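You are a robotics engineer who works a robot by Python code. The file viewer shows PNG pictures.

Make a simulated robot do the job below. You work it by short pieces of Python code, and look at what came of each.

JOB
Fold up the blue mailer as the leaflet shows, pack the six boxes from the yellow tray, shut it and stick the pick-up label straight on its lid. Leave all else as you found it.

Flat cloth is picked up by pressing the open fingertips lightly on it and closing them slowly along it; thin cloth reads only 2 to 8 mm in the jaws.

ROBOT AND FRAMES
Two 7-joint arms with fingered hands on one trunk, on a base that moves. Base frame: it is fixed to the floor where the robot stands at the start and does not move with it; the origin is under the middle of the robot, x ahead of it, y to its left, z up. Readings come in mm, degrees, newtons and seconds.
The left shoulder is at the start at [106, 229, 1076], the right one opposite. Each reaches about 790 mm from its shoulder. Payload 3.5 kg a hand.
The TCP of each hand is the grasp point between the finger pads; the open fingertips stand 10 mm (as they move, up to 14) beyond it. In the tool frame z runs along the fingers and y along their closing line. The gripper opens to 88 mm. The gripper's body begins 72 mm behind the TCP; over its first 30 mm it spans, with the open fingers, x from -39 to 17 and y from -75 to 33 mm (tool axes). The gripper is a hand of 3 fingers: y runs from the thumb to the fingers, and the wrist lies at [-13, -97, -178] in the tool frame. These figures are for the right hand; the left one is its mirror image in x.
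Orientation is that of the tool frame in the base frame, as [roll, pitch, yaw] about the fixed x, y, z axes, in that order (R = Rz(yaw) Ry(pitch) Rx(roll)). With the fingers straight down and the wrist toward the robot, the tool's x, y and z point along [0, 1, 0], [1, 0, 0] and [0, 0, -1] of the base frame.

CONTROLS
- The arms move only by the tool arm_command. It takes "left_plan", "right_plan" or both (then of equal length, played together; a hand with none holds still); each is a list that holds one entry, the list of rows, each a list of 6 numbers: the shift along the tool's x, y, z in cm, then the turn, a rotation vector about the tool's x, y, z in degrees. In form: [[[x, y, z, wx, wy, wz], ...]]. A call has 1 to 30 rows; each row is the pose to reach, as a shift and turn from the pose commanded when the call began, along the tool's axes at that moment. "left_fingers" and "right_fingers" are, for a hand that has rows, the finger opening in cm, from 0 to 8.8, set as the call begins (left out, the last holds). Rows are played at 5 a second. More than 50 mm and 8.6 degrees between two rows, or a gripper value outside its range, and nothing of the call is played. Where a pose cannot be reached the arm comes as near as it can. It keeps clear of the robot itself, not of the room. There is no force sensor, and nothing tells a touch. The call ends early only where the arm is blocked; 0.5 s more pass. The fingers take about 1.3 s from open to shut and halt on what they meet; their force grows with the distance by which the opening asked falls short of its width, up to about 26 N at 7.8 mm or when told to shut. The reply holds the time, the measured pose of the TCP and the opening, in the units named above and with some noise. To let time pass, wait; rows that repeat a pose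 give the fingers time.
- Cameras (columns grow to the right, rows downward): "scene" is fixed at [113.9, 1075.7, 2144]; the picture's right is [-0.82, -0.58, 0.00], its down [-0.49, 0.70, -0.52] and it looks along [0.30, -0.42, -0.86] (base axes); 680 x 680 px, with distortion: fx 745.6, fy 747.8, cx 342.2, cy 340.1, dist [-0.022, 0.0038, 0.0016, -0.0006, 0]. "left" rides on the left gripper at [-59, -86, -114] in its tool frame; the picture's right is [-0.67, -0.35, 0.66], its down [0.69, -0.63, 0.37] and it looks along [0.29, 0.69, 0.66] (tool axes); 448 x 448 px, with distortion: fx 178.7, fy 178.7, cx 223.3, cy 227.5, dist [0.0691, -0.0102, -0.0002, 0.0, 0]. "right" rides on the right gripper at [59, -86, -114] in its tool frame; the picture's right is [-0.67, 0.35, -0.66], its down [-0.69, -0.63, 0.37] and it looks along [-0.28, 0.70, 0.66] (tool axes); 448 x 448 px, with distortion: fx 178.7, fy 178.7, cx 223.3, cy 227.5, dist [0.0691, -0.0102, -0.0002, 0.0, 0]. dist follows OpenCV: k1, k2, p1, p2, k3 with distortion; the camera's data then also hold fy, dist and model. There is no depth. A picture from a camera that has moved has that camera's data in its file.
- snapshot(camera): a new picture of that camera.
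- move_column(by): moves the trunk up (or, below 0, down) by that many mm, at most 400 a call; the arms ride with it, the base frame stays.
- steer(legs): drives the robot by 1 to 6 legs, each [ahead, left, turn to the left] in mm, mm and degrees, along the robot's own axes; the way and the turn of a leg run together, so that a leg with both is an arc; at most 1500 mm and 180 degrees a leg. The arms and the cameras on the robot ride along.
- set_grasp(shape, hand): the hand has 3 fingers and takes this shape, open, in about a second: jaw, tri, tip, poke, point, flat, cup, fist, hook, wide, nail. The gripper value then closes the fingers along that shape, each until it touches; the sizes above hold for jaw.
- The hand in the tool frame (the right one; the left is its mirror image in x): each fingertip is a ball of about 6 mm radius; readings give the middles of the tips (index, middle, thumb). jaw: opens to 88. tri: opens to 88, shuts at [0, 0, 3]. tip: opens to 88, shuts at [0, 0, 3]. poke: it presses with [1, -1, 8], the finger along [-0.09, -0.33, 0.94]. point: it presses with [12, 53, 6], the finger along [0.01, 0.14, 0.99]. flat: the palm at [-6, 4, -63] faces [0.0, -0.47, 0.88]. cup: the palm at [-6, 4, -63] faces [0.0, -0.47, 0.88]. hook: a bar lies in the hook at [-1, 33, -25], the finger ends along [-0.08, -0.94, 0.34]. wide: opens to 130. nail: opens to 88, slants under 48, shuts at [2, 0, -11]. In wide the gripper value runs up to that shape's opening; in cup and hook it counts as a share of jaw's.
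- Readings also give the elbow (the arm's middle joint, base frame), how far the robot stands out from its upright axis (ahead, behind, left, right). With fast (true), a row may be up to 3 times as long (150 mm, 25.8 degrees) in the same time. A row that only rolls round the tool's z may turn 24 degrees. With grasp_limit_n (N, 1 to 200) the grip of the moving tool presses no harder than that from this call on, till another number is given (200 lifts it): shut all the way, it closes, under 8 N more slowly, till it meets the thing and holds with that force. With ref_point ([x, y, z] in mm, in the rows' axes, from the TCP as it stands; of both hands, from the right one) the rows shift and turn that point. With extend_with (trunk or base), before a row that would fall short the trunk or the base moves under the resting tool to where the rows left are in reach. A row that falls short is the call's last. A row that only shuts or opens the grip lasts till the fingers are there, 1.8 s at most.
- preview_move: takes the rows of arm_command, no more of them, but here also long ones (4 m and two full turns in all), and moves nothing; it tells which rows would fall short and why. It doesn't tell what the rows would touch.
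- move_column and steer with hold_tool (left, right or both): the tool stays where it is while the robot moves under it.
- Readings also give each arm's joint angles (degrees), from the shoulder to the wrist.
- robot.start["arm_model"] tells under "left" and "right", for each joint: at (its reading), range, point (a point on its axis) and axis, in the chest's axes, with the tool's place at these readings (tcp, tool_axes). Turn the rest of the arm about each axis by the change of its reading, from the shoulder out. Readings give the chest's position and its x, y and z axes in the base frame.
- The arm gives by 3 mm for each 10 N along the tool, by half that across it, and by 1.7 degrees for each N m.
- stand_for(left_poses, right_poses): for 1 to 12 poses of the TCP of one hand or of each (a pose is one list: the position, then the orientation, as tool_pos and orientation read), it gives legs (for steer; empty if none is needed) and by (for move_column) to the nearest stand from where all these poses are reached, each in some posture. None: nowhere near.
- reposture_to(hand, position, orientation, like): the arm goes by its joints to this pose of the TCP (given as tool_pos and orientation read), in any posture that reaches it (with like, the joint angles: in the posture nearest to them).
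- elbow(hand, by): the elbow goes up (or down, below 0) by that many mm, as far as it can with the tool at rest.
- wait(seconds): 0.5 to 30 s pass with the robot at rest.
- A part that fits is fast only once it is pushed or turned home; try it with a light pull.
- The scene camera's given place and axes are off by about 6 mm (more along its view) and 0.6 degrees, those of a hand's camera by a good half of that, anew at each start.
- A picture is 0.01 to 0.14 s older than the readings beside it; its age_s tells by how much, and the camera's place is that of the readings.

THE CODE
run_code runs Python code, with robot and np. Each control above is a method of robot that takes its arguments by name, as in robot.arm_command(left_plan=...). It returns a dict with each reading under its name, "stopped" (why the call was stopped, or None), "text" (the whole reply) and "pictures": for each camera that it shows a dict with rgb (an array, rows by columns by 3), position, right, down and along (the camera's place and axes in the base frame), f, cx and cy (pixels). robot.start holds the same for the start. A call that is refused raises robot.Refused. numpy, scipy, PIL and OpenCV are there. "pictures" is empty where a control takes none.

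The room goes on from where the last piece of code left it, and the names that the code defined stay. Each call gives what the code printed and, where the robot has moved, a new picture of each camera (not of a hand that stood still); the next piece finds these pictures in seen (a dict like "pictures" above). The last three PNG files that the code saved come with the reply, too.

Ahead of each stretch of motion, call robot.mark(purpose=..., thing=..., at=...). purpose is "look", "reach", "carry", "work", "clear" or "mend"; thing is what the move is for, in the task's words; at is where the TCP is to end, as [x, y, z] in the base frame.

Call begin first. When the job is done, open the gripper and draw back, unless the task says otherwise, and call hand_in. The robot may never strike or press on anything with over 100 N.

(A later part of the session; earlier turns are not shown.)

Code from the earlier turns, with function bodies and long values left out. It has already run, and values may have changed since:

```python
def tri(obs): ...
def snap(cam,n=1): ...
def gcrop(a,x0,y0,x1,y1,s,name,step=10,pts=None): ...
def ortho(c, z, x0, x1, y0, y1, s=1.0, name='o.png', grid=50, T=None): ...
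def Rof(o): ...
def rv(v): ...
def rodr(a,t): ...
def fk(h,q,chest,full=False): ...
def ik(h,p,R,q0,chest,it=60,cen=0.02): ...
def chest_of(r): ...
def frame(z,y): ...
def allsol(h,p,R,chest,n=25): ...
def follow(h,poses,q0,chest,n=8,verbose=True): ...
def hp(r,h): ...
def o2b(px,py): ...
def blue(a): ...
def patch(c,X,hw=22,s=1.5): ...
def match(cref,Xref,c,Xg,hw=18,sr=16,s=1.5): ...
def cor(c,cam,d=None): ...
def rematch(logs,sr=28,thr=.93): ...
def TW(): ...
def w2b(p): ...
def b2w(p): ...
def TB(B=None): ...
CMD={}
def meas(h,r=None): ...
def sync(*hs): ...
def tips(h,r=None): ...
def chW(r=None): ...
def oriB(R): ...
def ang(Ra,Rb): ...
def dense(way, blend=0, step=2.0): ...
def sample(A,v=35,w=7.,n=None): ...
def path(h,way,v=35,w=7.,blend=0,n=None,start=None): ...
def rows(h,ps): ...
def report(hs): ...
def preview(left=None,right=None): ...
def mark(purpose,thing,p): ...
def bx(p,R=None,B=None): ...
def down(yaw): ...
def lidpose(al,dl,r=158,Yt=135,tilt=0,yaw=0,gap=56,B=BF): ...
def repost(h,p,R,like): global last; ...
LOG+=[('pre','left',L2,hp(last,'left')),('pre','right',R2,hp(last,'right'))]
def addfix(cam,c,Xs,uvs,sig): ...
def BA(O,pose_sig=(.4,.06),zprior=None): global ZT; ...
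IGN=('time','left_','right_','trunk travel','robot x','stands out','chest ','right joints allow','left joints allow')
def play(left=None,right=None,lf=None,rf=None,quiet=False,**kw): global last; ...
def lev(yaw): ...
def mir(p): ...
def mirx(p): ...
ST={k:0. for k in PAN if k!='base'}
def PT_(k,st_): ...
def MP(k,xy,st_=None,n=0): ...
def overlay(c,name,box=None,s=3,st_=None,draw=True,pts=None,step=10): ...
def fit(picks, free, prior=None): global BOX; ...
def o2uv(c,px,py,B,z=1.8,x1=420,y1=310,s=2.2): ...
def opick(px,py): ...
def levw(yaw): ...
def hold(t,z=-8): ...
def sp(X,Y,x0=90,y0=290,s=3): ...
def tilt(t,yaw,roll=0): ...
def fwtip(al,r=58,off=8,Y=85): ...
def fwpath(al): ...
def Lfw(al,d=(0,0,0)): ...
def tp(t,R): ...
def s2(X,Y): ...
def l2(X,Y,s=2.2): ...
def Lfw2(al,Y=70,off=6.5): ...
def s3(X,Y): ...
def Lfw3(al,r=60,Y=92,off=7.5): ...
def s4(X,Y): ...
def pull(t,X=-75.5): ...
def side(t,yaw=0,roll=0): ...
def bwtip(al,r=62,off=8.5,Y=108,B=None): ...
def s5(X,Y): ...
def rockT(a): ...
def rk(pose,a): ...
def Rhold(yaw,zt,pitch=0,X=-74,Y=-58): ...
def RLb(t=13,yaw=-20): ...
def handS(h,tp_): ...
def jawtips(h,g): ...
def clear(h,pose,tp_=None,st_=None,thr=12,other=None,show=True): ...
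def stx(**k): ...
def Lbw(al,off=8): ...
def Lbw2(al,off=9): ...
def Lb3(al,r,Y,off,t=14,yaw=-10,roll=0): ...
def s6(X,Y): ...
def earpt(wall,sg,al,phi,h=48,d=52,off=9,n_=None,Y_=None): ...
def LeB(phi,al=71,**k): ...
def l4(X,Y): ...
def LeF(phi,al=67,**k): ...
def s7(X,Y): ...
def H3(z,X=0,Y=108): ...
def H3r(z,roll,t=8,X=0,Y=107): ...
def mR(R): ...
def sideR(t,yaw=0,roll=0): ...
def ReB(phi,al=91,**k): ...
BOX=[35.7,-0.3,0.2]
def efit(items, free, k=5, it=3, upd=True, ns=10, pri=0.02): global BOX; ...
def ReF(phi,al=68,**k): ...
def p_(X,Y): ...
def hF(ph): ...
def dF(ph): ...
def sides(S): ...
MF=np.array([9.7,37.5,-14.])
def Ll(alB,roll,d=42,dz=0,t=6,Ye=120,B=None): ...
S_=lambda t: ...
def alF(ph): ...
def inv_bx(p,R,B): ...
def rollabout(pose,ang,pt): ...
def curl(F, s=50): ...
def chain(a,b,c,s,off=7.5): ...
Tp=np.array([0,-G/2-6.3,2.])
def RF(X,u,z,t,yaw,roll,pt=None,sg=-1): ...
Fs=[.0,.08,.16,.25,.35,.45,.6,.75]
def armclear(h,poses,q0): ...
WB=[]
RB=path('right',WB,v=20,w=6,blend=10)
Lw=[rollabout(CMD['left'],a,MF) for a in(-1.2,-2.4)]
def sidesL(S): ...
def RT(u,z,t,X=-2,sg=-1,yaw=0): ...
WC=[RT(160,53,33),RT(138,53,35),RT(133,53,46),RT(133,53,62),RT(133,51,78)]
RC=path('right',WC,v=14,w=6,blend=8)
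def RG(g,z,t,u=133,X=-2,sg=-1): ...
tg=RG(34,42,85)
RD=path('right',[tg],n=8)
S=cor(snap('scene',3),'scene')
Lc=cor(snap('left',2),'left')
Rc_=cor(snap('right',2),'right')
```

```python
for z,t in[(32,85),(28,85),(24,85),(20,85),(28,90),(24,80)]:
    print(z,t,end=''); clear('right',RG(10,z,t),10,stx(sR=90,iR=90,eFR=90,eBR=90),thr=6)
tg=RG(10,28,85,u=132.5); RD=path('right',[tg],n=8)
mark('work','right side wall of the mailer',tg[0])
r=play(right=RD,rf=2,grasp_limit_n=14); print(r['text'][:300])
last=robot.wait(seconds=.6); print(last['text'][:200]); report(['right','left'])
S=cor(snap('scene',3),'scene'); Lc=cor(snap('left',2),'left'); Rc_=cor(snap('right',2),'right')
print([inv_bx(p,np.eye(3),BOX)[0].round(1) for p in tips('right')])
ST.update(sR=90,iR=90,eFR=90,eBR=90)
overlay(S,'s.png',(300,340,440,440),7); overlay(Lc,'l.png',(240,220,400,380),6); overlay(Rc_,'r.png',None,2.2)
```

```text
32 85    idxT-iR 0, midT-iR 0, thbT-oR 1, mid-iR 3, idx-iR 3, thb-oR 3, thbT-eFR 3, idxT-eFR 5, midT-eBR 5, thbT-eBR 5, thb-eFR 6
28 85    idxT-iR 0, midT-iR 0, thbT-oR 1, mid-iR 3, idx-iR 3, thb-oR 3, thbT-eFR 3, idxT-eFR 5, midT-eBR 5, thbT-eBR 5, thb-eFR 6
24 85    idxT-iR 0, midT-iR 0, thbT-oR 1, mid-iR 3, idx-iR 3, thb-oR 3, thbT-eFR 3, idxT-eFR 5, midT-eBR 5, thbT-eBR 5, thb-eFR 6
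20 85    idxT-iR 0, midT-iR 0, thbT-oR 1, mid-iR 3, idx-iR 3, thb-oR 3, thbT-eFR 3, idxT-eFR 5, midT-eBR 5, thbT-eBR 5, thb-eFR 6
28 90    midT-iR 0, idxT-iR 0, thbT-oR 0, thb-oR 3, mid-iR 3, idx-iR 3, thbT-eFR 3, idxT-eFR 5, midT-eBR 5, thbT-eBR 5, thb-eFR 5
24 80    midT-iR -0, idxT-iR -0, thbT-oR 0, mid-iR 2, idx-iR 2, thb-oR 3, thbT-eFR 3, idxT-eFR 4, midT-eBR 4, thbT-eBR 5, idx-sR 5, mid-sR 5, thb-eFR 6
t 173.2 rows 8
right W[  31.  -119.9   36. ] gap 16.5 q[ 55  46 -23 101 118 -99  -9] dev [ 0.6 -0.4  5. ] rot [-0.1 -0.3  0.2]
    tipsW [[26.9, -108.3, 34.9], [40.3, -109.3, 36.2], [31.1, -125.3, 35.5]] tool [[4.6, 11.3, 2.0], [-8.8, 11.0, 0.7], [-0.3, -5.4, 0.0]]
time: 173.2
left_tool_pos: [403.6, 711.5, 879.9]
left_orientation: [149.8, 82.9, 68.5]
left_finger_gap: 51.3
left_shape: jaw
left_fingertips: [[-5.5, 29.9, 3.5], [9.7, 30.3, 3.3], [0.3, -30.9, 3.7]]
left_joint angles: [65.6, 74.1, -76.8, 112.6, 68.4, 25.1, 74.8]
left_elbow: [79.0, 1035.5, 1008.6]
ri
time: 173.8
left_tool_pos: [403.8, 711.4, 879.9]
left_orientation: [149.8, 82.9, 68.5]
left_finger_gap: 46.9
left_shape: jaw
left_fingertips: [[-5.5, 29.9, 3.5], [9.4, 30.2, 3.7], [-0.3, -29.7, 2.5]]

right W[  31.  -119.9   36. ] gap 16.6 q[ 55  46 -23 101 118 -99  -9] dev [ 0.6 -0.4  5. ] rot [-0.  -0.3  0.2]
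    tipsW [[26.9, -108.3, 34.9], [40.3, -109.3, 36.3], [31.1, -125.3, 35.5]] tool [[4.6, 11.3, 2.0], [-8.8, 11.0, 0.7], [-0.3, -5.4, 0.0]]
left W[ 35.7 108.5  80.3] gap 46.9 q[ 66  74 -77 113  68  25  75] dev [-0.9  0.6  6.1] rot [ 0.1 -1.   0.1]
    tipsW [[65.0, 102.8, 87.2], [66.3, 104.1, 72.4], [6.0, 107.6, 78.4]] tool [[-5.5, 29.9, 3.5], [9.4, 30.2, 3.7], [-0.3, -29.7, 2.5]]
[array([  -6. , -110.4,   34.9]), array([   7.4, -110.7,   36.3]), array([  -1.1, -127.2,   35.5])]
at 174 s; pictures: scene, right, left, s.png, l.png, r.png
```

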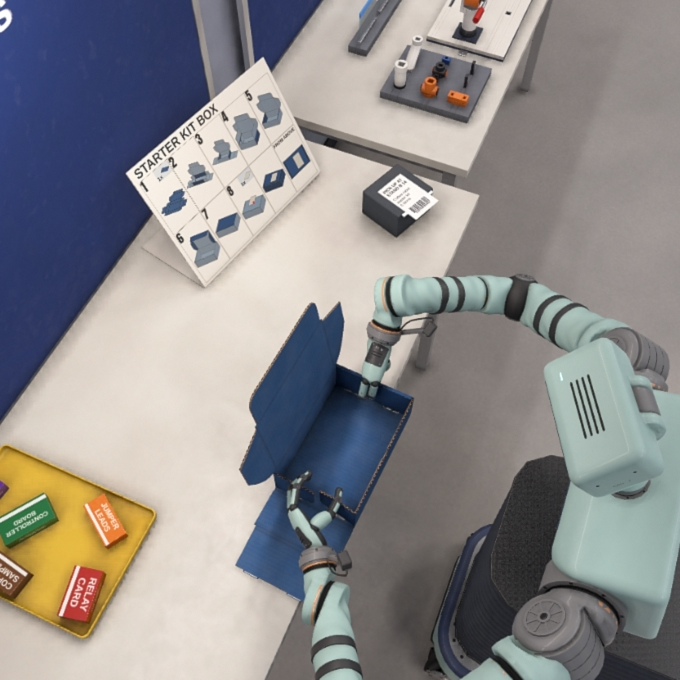

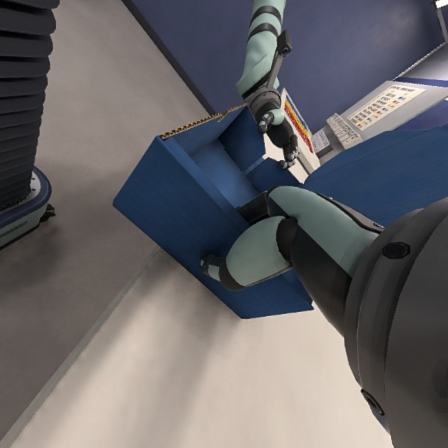

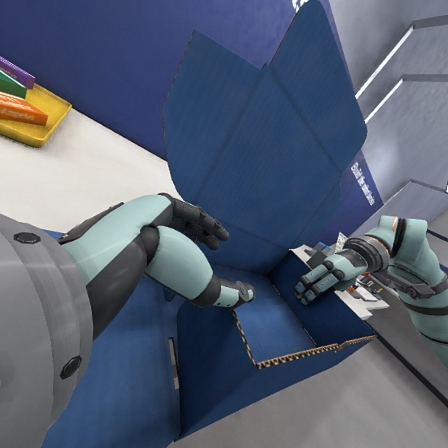

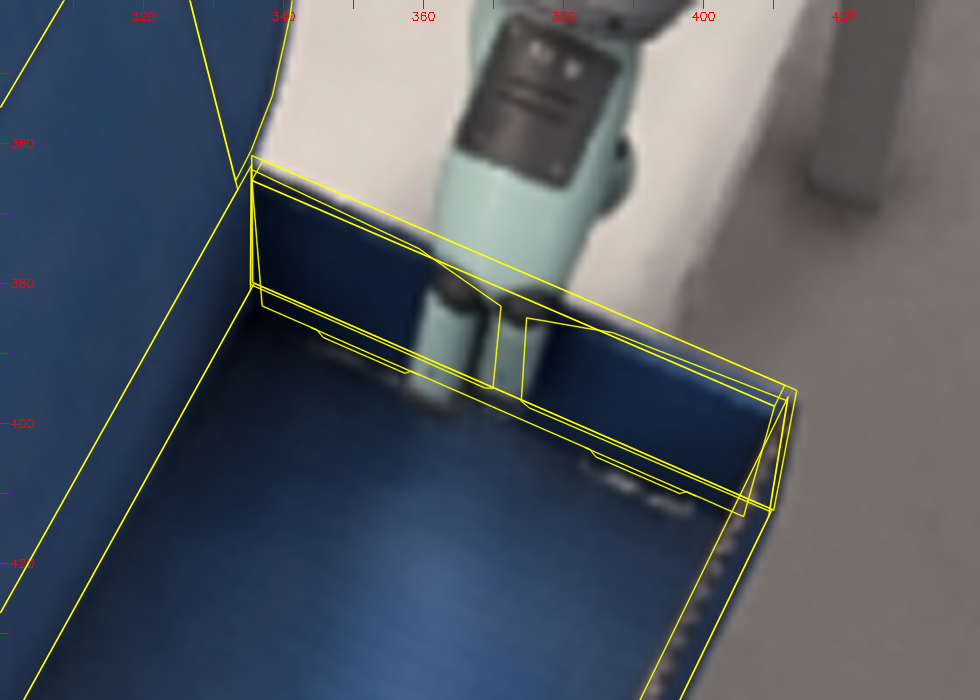

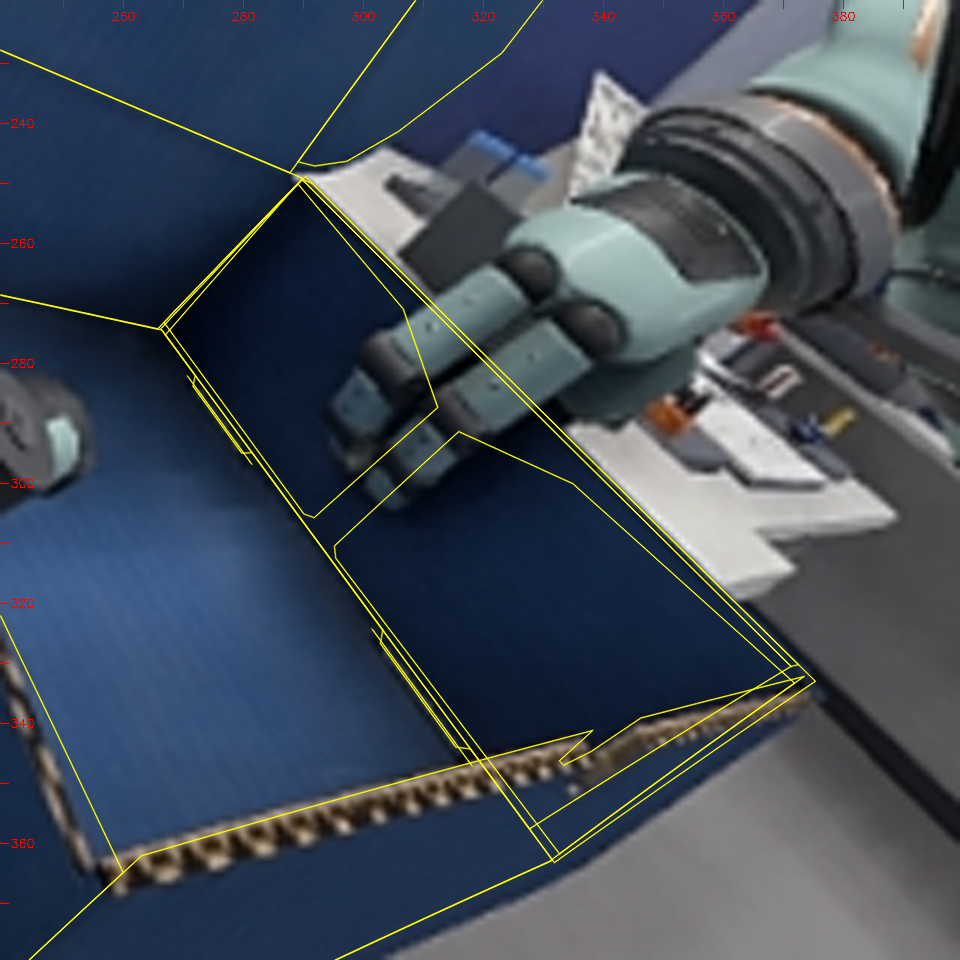

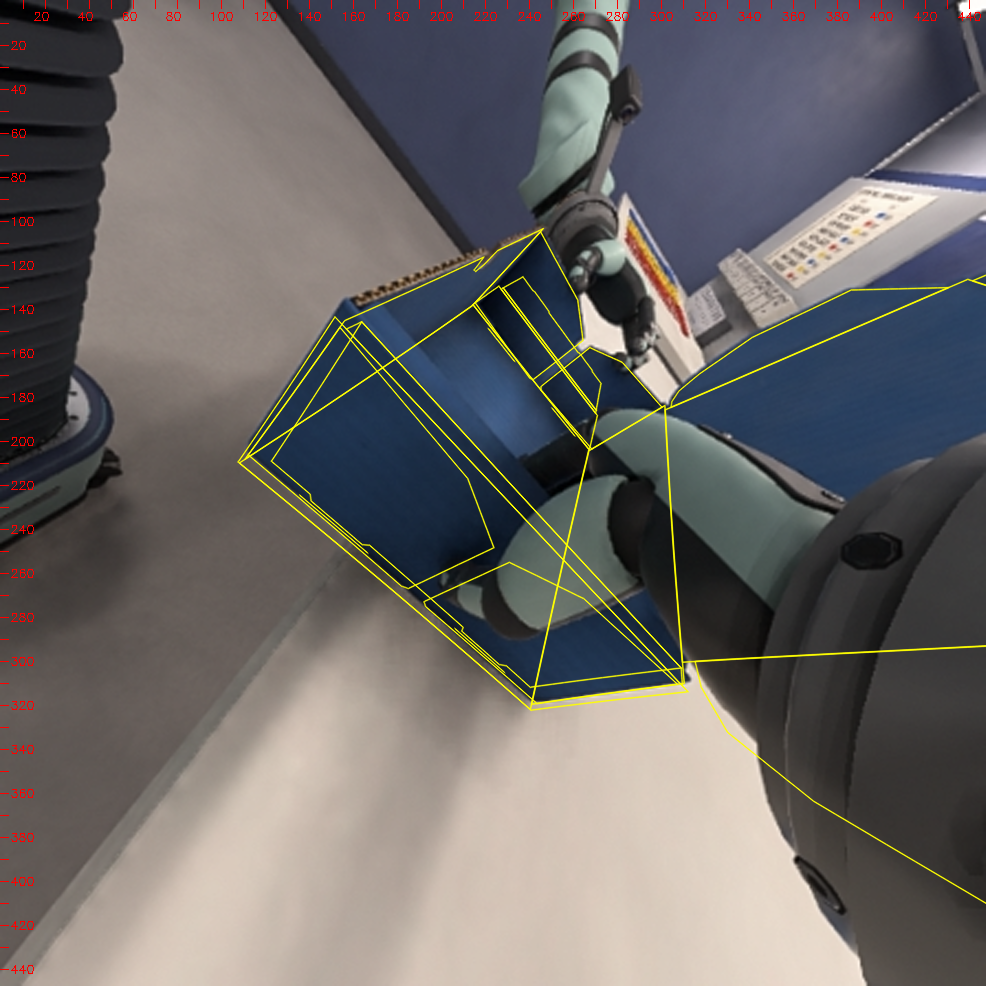

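```python
print(r['text']); print(IGN)
S=cor(snap('scene',8),'scene'); Lc=cor(snap('left',8),'left'); Rc_=cor(snap('right',4),'right')
def br(c,k=2.5):
    o=dict(c); o['rgb']=np.clip(c['rgb'].astype(float)*k,0,255).astype(np.uint8); return o
efit(sidesL(S)+[(Rc_,'oR',(-70,-125),(-10,-125),-1.5),(Rc_,'oR',(40,-125),(75,-125),-1.5),(Rc_,'oR',(82,-135),(82,-190),-1.5)],['x','y','th'],k=4)
overlay(br(S),'s.png',(310,350,430,430),8,draw=False,pts=MP('base',[(26,-119.3),(60.5,-119.3),(-26,-119.3),(-60.5,-119.3)],n=1.5))
overlay(br(Lc,3),'l.png',(250,240,380,370),7,draw=False,pts=MP('base',[(26,-119.3),(60.5,-119.3),(-26,-119.3),(-60.5,-119.3)],n=1.5))
overlay(br(Rc_,1.8),'r.png',(100,110,330,330),4.2)
```

```text
time: 173.2
left_tool_pos: [403.6, 711.5, 879.9]
left_orientation: [149.8, 82.9, 68.5]
left_finger_gap: 51.3
left_shape: jaw
left_fingertips: [[-5.5, 29.9, 3.5], [9.7, 30.3, 3.3], [0.3, -30.9, 3.7]]
left_joint angles: [65.6, 74.1, -76.8, 112.6, 68.4, 25.1, 74.8]
left_elbow: [79.0, 1035.5, 1008.6]
right_tool_pos: [445.3, 486.8, 835.6]
right_orientation: [175.1, 0.3, -170.8]
right_finger_gap: 16.5
right_shape: wide
right_fingertips: [[4.6, 11.3, 2.0], [-8.8, 11.0, 0.7], [-0.3, -5.4, 0.0]]
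right_joint angles: [54.7, 45.6, -22.9, 101.0, 118.3, -98.8, -9.3]
right_elbow: [303.7, 172.7, 903.3]
right joints allow a turn about the tool's z of: [120.0, -70.0]
trunk travel left (down, up): [-138.0, 317.0]
robot x, y, heading: [-84.2, 500.0, 12.1]
stands out: [584.0, 237.0, 556.0, 483.0]
chest position: [-37.3, 513.3, 1054.3]
chest axes: [[0.9433, 0.2058, -0.2606], [-0.2132, 0.977, 0.0], [0.2546, 0.0556, 0.9655]]
('time', 'left_', 'right_', 'trunk travel', 'robot x', 'stands out', 'chest ', 'right joints allow', 'left joints allow')
{'x': np.float64(39.2), 'y': np.float64(7.6), 'th': np.float64(-3.0)} res [ 0.3  0.   1.   1.   0.5  0.2 -0. ]
at 174 s; pictures: s.png, l.png, r.png
```

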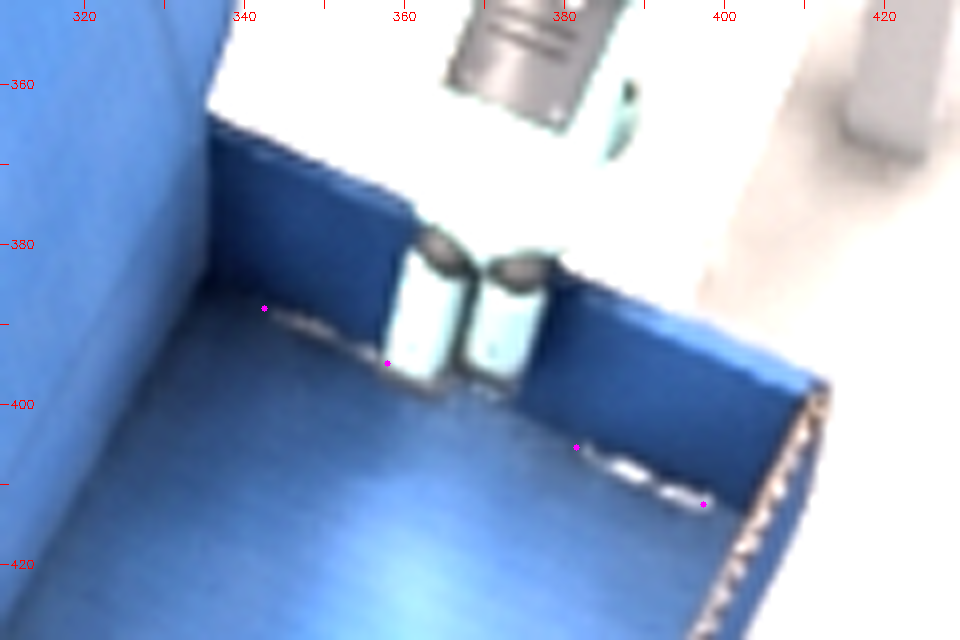

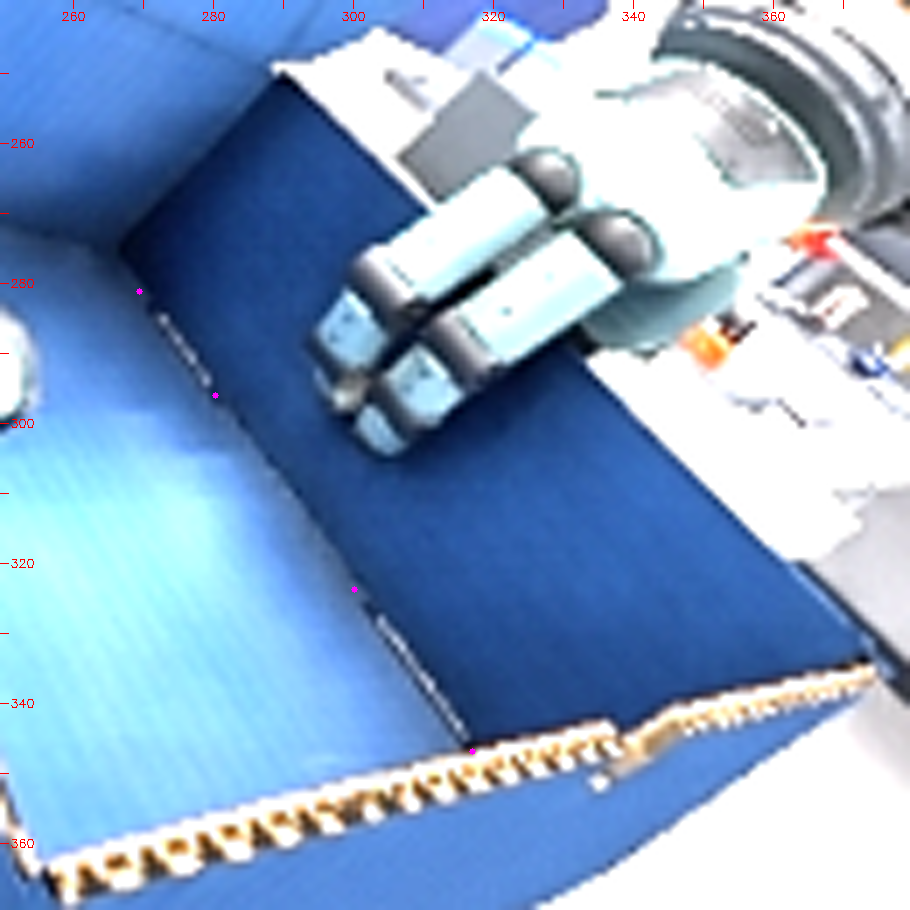

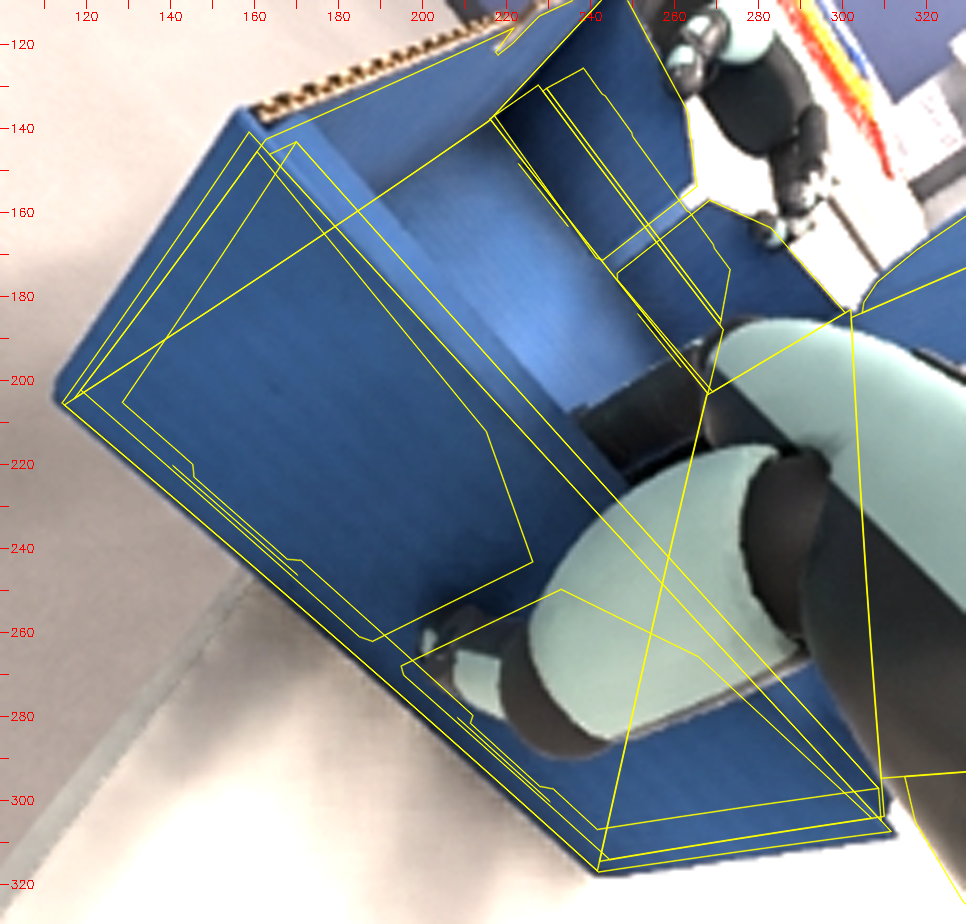

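```python
p,R=CMD['right']
mark('work','right side wall of the mailer',p+[0,2,-4])
r=play(right=[(p+[0,1,-1],R),(p+[0,1.5,-2.5],R),(p+[0,2,-4],R),(p+[0,2,-4],R)],rf=0,grasp_limit_n=200); report(['left'])
S=cor(snap('scene',8),'scene'); Lc=cor(snap('left',8),'left'); Rc_=cor(snap('right',4),'right')
overlay(br(S),'s.png',(310,350,430,430),8,draw=False,pts=MP('base',[(26,-119.3),(60.5,-119.3),(-26,-119.3),(-60.5,-119.3)],n=1.5))
overlay(br(Lc,3),'l.png',(250,240,380,370),7,draw=False,pts=MP('base',[(26,-119.3),(60.5,-119.3),(-26,-119.3),(-60.5,-119.3)],n=1.5))
overlay(br(Rc_,1.8),'r.png',(100,110,330,330),4.2)
```

```text
t 175.0 rows 4
right W[  31.5 -119.6   36.2] gap 13.9 q[ 55  45 -23 101 118 -99 -10] dev [ 1.1 -2.1  9.2] rot [-0.  -0.4  0.1]
    tipsW [[27.0, -109.2, 36.0], [42.5, -110.2, 36.6], [31.5, -125.0, 35.7]] tool [[4.9, 10.1, 1.0], [-10.6, 9.9, 0.5], [-0.3, -5.4, 0.0]]
left W[ 36.9 107.8  78.9] gap 47.4 q[ 66  74 -77 112  68  25  75] dev [ 0.3 -0.   4.7] rot [ 0.2 -1.   0.2]
    tipsW [[66.2, 102.2, 85.8], [68.2, 104.4, 70.4], [6.4, 107.2, 77.4]] tool [[-5.5, 29.9, 3.5], [10.2, 30.8, 2.9], [-0.7, -30.5, 2.2]]
at 175 s; pictures: scene, s.png, l.png, r.png
```

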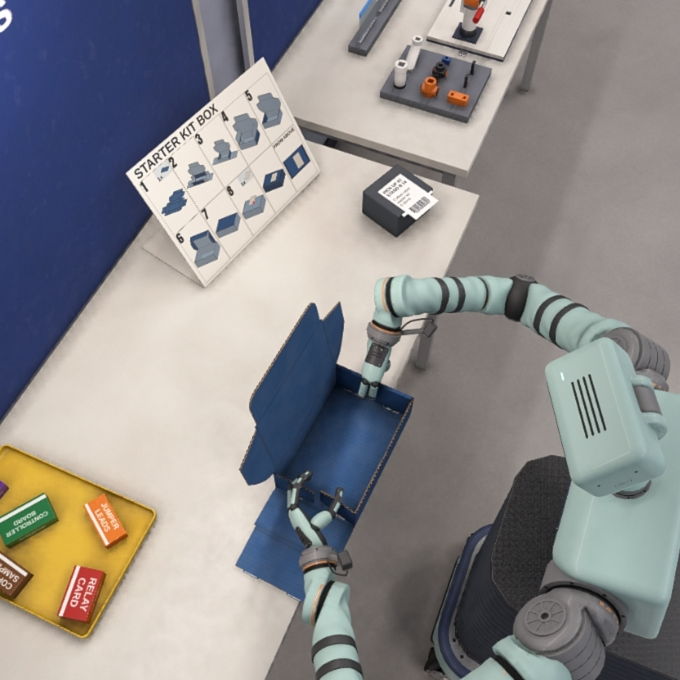

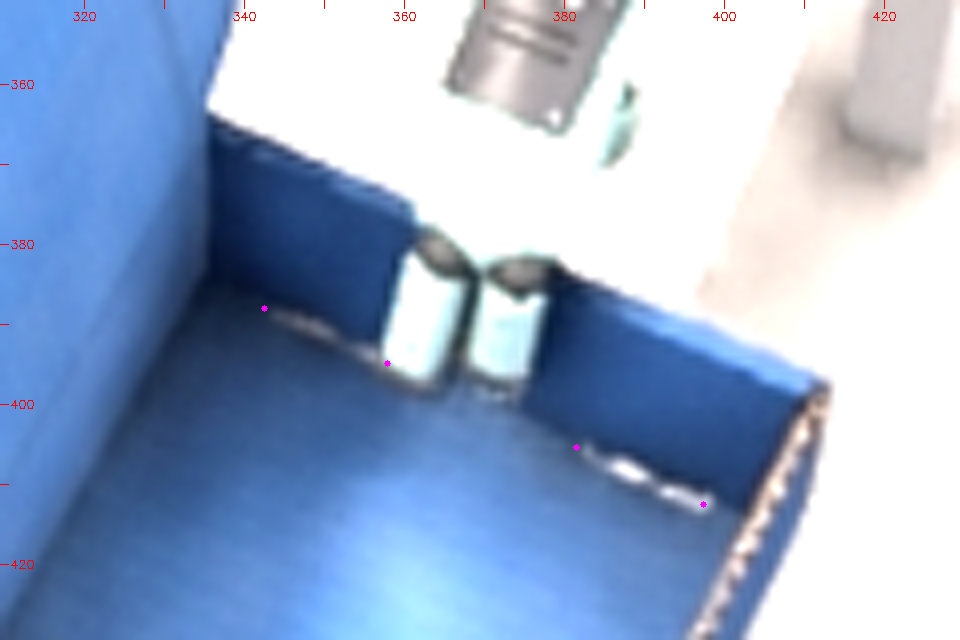

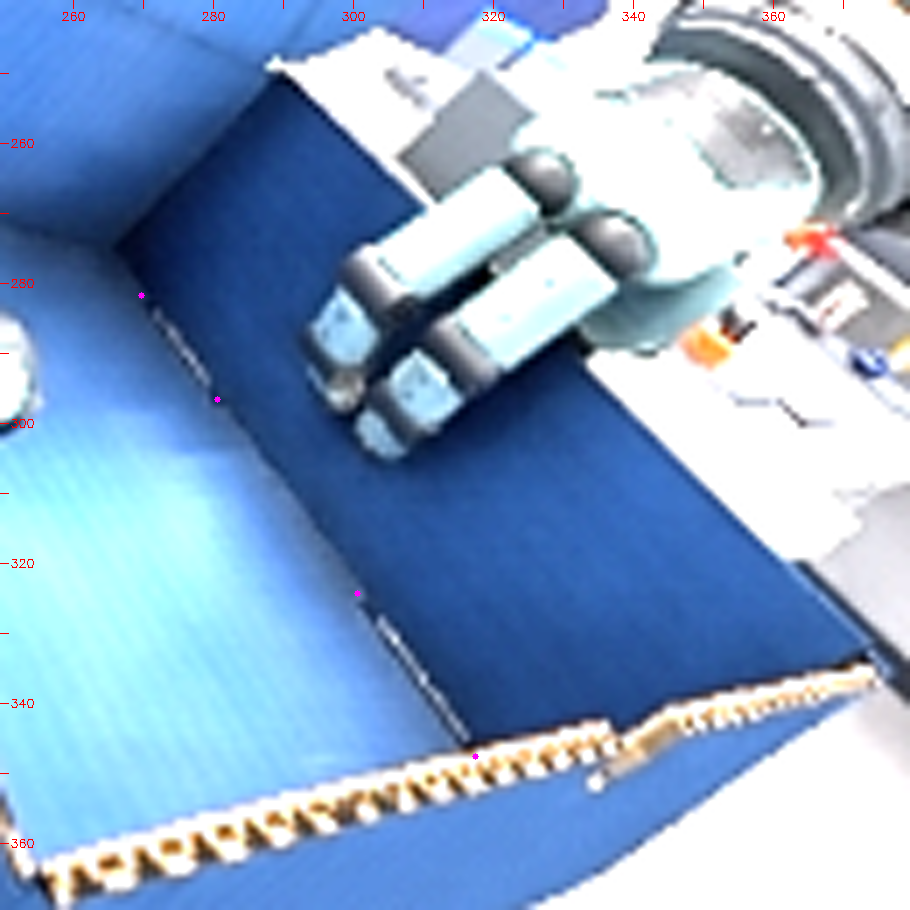

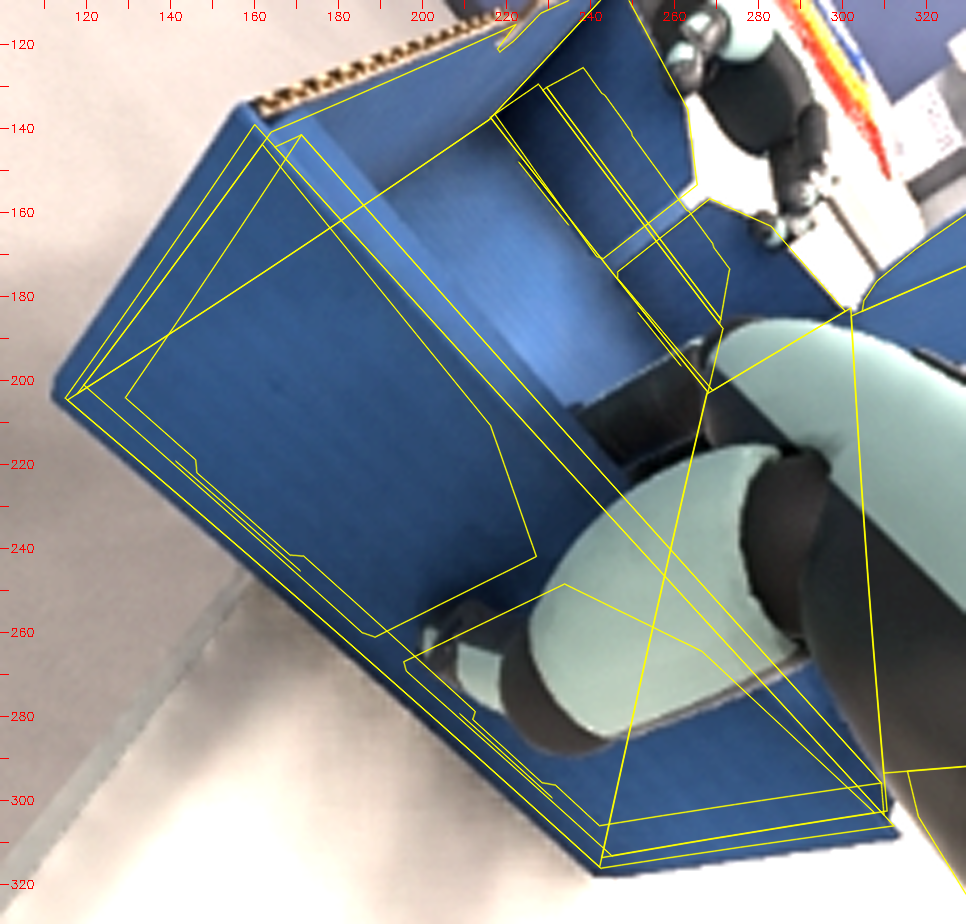

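```python
Rseat=CMD['right']; p,R=Rseat
mark('work','right side wall of the mailer, check of the tabs',p+[0,1,14])
r=play(right=[(p+[0,0,5],R),(p+[0,1,11],R),(p+[0,1,14],R)],rf=26); report(['left'])
S=cor(snap('scene',8),'scene'); Lc=cor(snap('left',8),'left'); Rc_=cor(snap('right',4),'right')
overlay(br(S),'s.png',(310,350,430,430),8,draw=False,pts=MP('base',[(26,-119.3),(60.5,-119.3),(-26,-119.3),(-60.5,-119.3)],n=1.5))
overlay(br(Lc,3),'l.png',(250,240,380,370),7,draw=False,pts=MP('base',[(26,-119.3),(60.5,-119.3),(-26,-119.3),(-60.5,-119.3)],n=1.5))
overlay(br(Rc_,1.8),'r.png',(90,110,330,340),4)
```

```text
t 176.8 rows 3
right W[  30.6 -116.9   40.1] gap 27.3 q[ 56  46 -23 102 119 -99  -8] dev [ 0.2 -0.3 -0.9] rot [-0.3 -0.1  0.1]
    tipsW [[26.1, -94.8, 37.4], [40.1, -96.2, 37.0], [30.3, -136.7, 36.4]] tool [[5.5, 21.5, 4.4], [-8.6, 20.7, 4.8], [-0.6, -20.1, 2.0]]
left W[ 37.  108.9  80.4] gap 48.0 q[ 66  74 -77 113  69  25  75] dev [0.3 1.1 6.2] rot [ 0.1 -0.8  0. ]
    tipsW [[66.2, 103.2, 87.2], [67.5, 105.1, 73.5], [6.2, 107.5, 78.4]] tool [[-5.5, 29.9, 3.5], [8.4, 30.3, 3.0], [-0.2, -30.7, 3.2]]
at 177 s; pictures: scene, right, s.png, l.png, r.png
```

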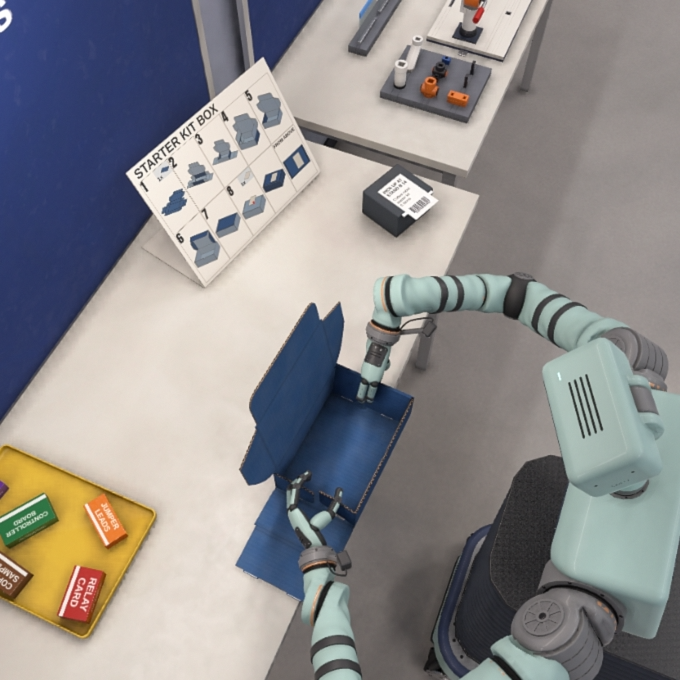

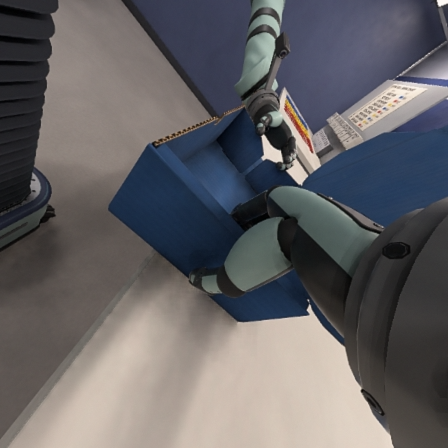

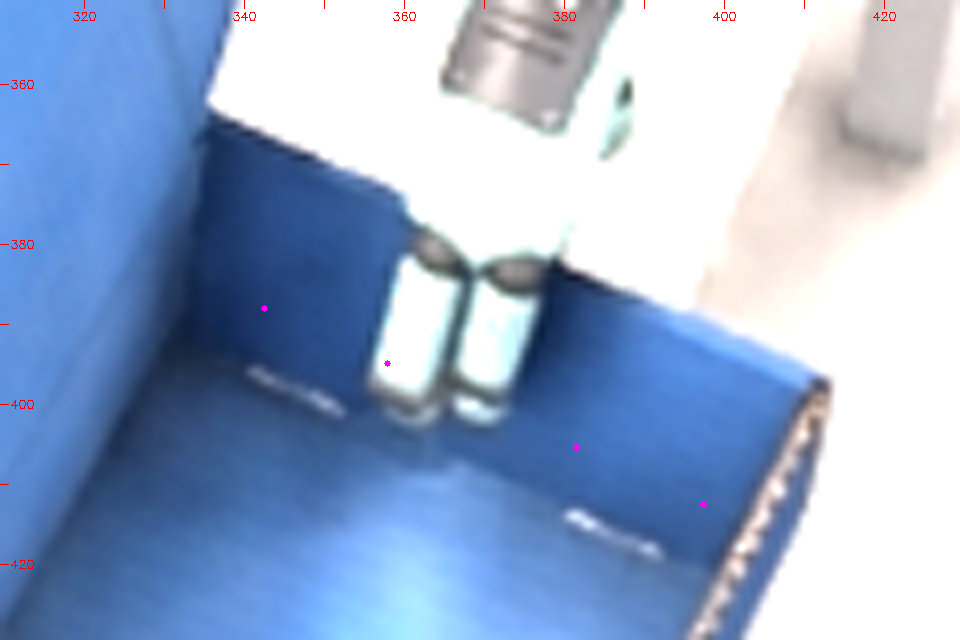

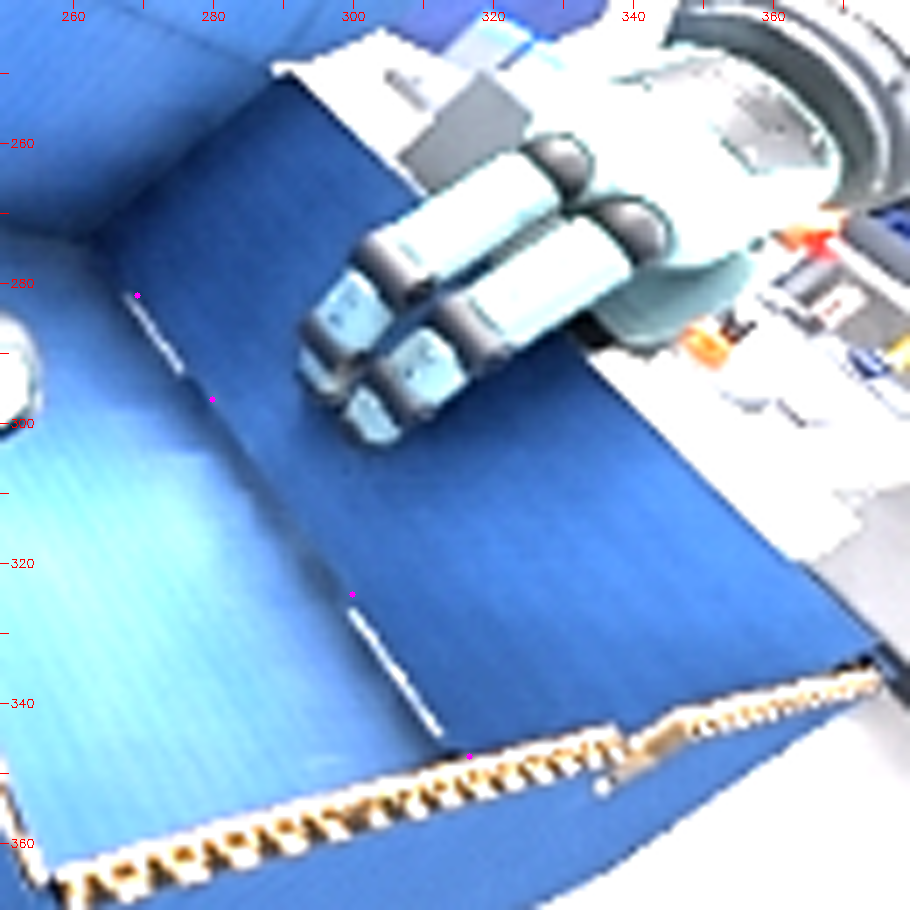

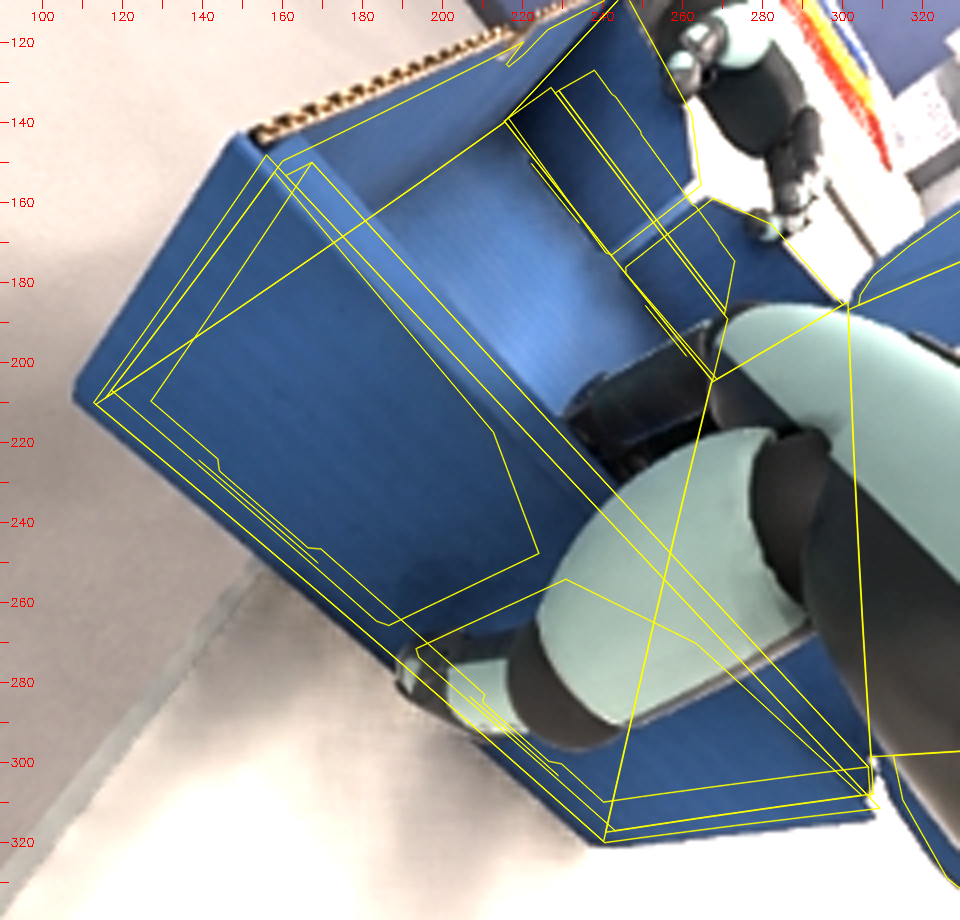

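```python
pl,Rl=hp(last,'left'); pl=np.array(pl)
T=np.eye(4); T[:3,0]=Rl[:,2]; T[:3,1]=Rl[:,1]; T[:3,2]=np.cross(Rl[:,2],Rl[:,1]); T[:3,3]=pl
ortho(S,0,-110,20,-70,70,s=6,name='h.png',grid=10,T=T)
pr,Rr=hp(last,'right'); pr=np.array(pr)
T=np.eye(4); T[:3,0]=Rr[:,2]; T[:3,1]=Rr[:,1]; T[:3,2]=np.cross(Rr[:,2],Rr[:,1]); T[:3,3]=pr
ortho(br(Rc_,1.5),0,-110,20,-70,70,s=6,name='h2.png',grid=10,T=T)
print(list(LOG.keys()))
```

```text
Traceback (most recent call last):
  File "code107", line 7, in <module>
    print(list(LOG.keys()))
               ^^^^^^^^
AttributeError: 'list' object has no attribute 'keys'
at 177 s; pictures: h.png, h2.png
```

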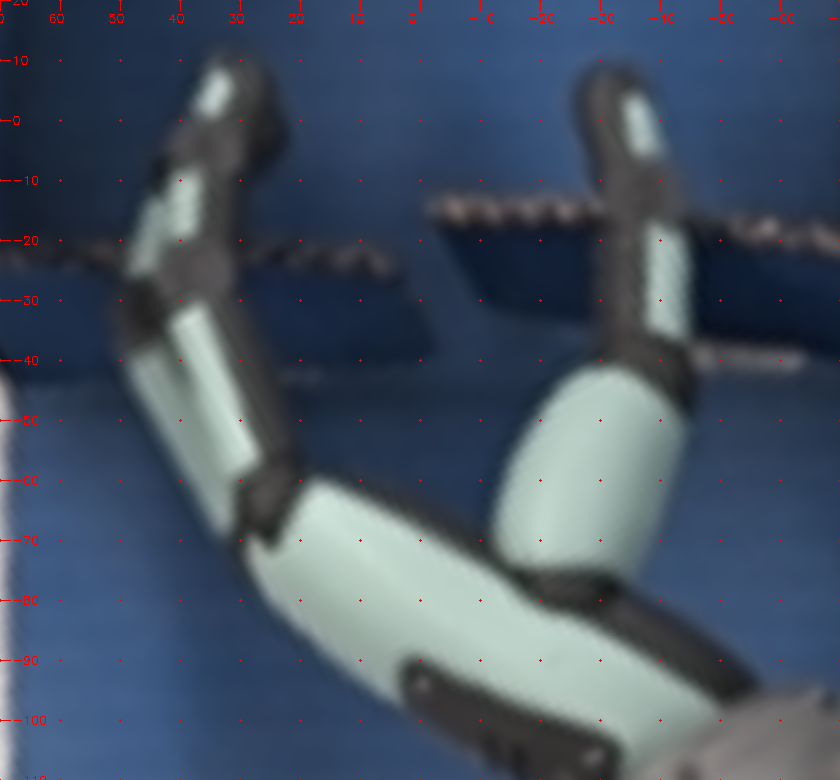

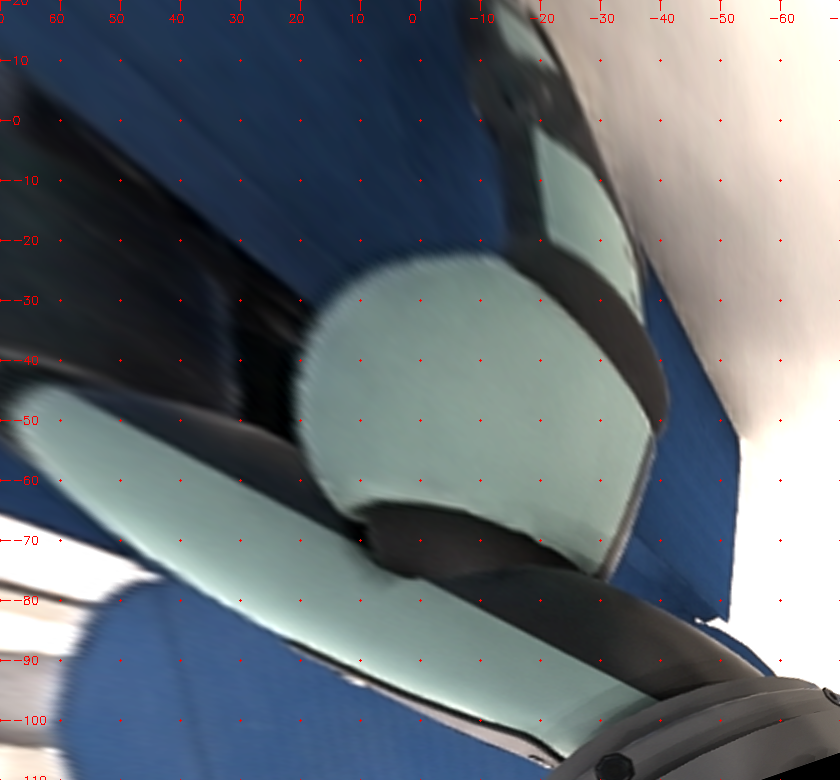

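```python
efit(sidesL(S)+[(S,'front',(-156.5,-100),(-156.5,-20),-1)],['x','y','th'],k=3,upd=False)
ST.update(x=38.5,y=5.3,th=-3.0); BOX=[38.5,5.3,-3.0]
def RP(z,t=82,u=122,X=-2,sg=-1): return RF(X,u,z,t,0,0,np.array([0,0,2.]),sg)
RD=path('right',[RP(24,83,u=119),RP(19)],n=5)+[RP(z) for z in(17,15,13,11,9,8)]
mark('work','right side wall of the mailer',RD[-1][0])
r=play(right=RD,rf=0,grasp_limit_n=15); report(['left'])
S=cor(snap('scene',8),'scene'); Lc=cor(snap('left',8),'left'); Rc_=cor(snap('right',4),'right')
def slotview(sg=-1):
    P=MP('base',[(26,sg*119.3),(60.5,sg*119.3),(-26,sg*119.3),(-60.5,sg*119.3)],n=1.5)
    overlay(br(S),'s.png',(310,350,430,430),8,draw=False,pts=P)
    overlay(br(Lc,3),'l.png',(250,240,380,370),7,draw=False,pts=P)
    overlay(br(Rc_,1.8),'r.png',(90,90,340,340),4)
slotview()
```

```text
{'x': np.float64(40.0), 'y': np.float64(5.7), 'th': np.float64(-2.7)} res [-0.  -0.   0.3 -0.2  1.4]
t 179.6 rows 11
right W[  31.2 -119.    16.3] gap 15.2 q[ 51  44 -21 100 116 -96 -14] dev [ 1.1 -2.3  6.3] rot [ 0.2 -0.3  0. ]
    tipsW [[27.3, -107.3, 16.1], [40.6, -108.2, 16.7], [30.7, -124.8, 15.7]] tool [[4.5, 11.4, 1.8], [-8.8, 11.2, 1.2], [0.2, -5.8, -0.3]]
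left W[ 36.4 107.7  80.4] gap 47.1 q[ 66  74 -77 112  68  25  75] dev [-0.3 -0.1  6.2] rot [ 0.1 -0.8  0.2]
    tipsW [[65.7, 102.1, 87.2], [67.0, 104.0, 73.5], [6.5, 107.1, 79.0]] tool [[-5.5, 29.9, 3.5], [8.4, 30.3, 3.0], [-0.6, -29.9, 2.1]]
at 180 s; pictures: scene, right, s.png, l.png, r.png
```

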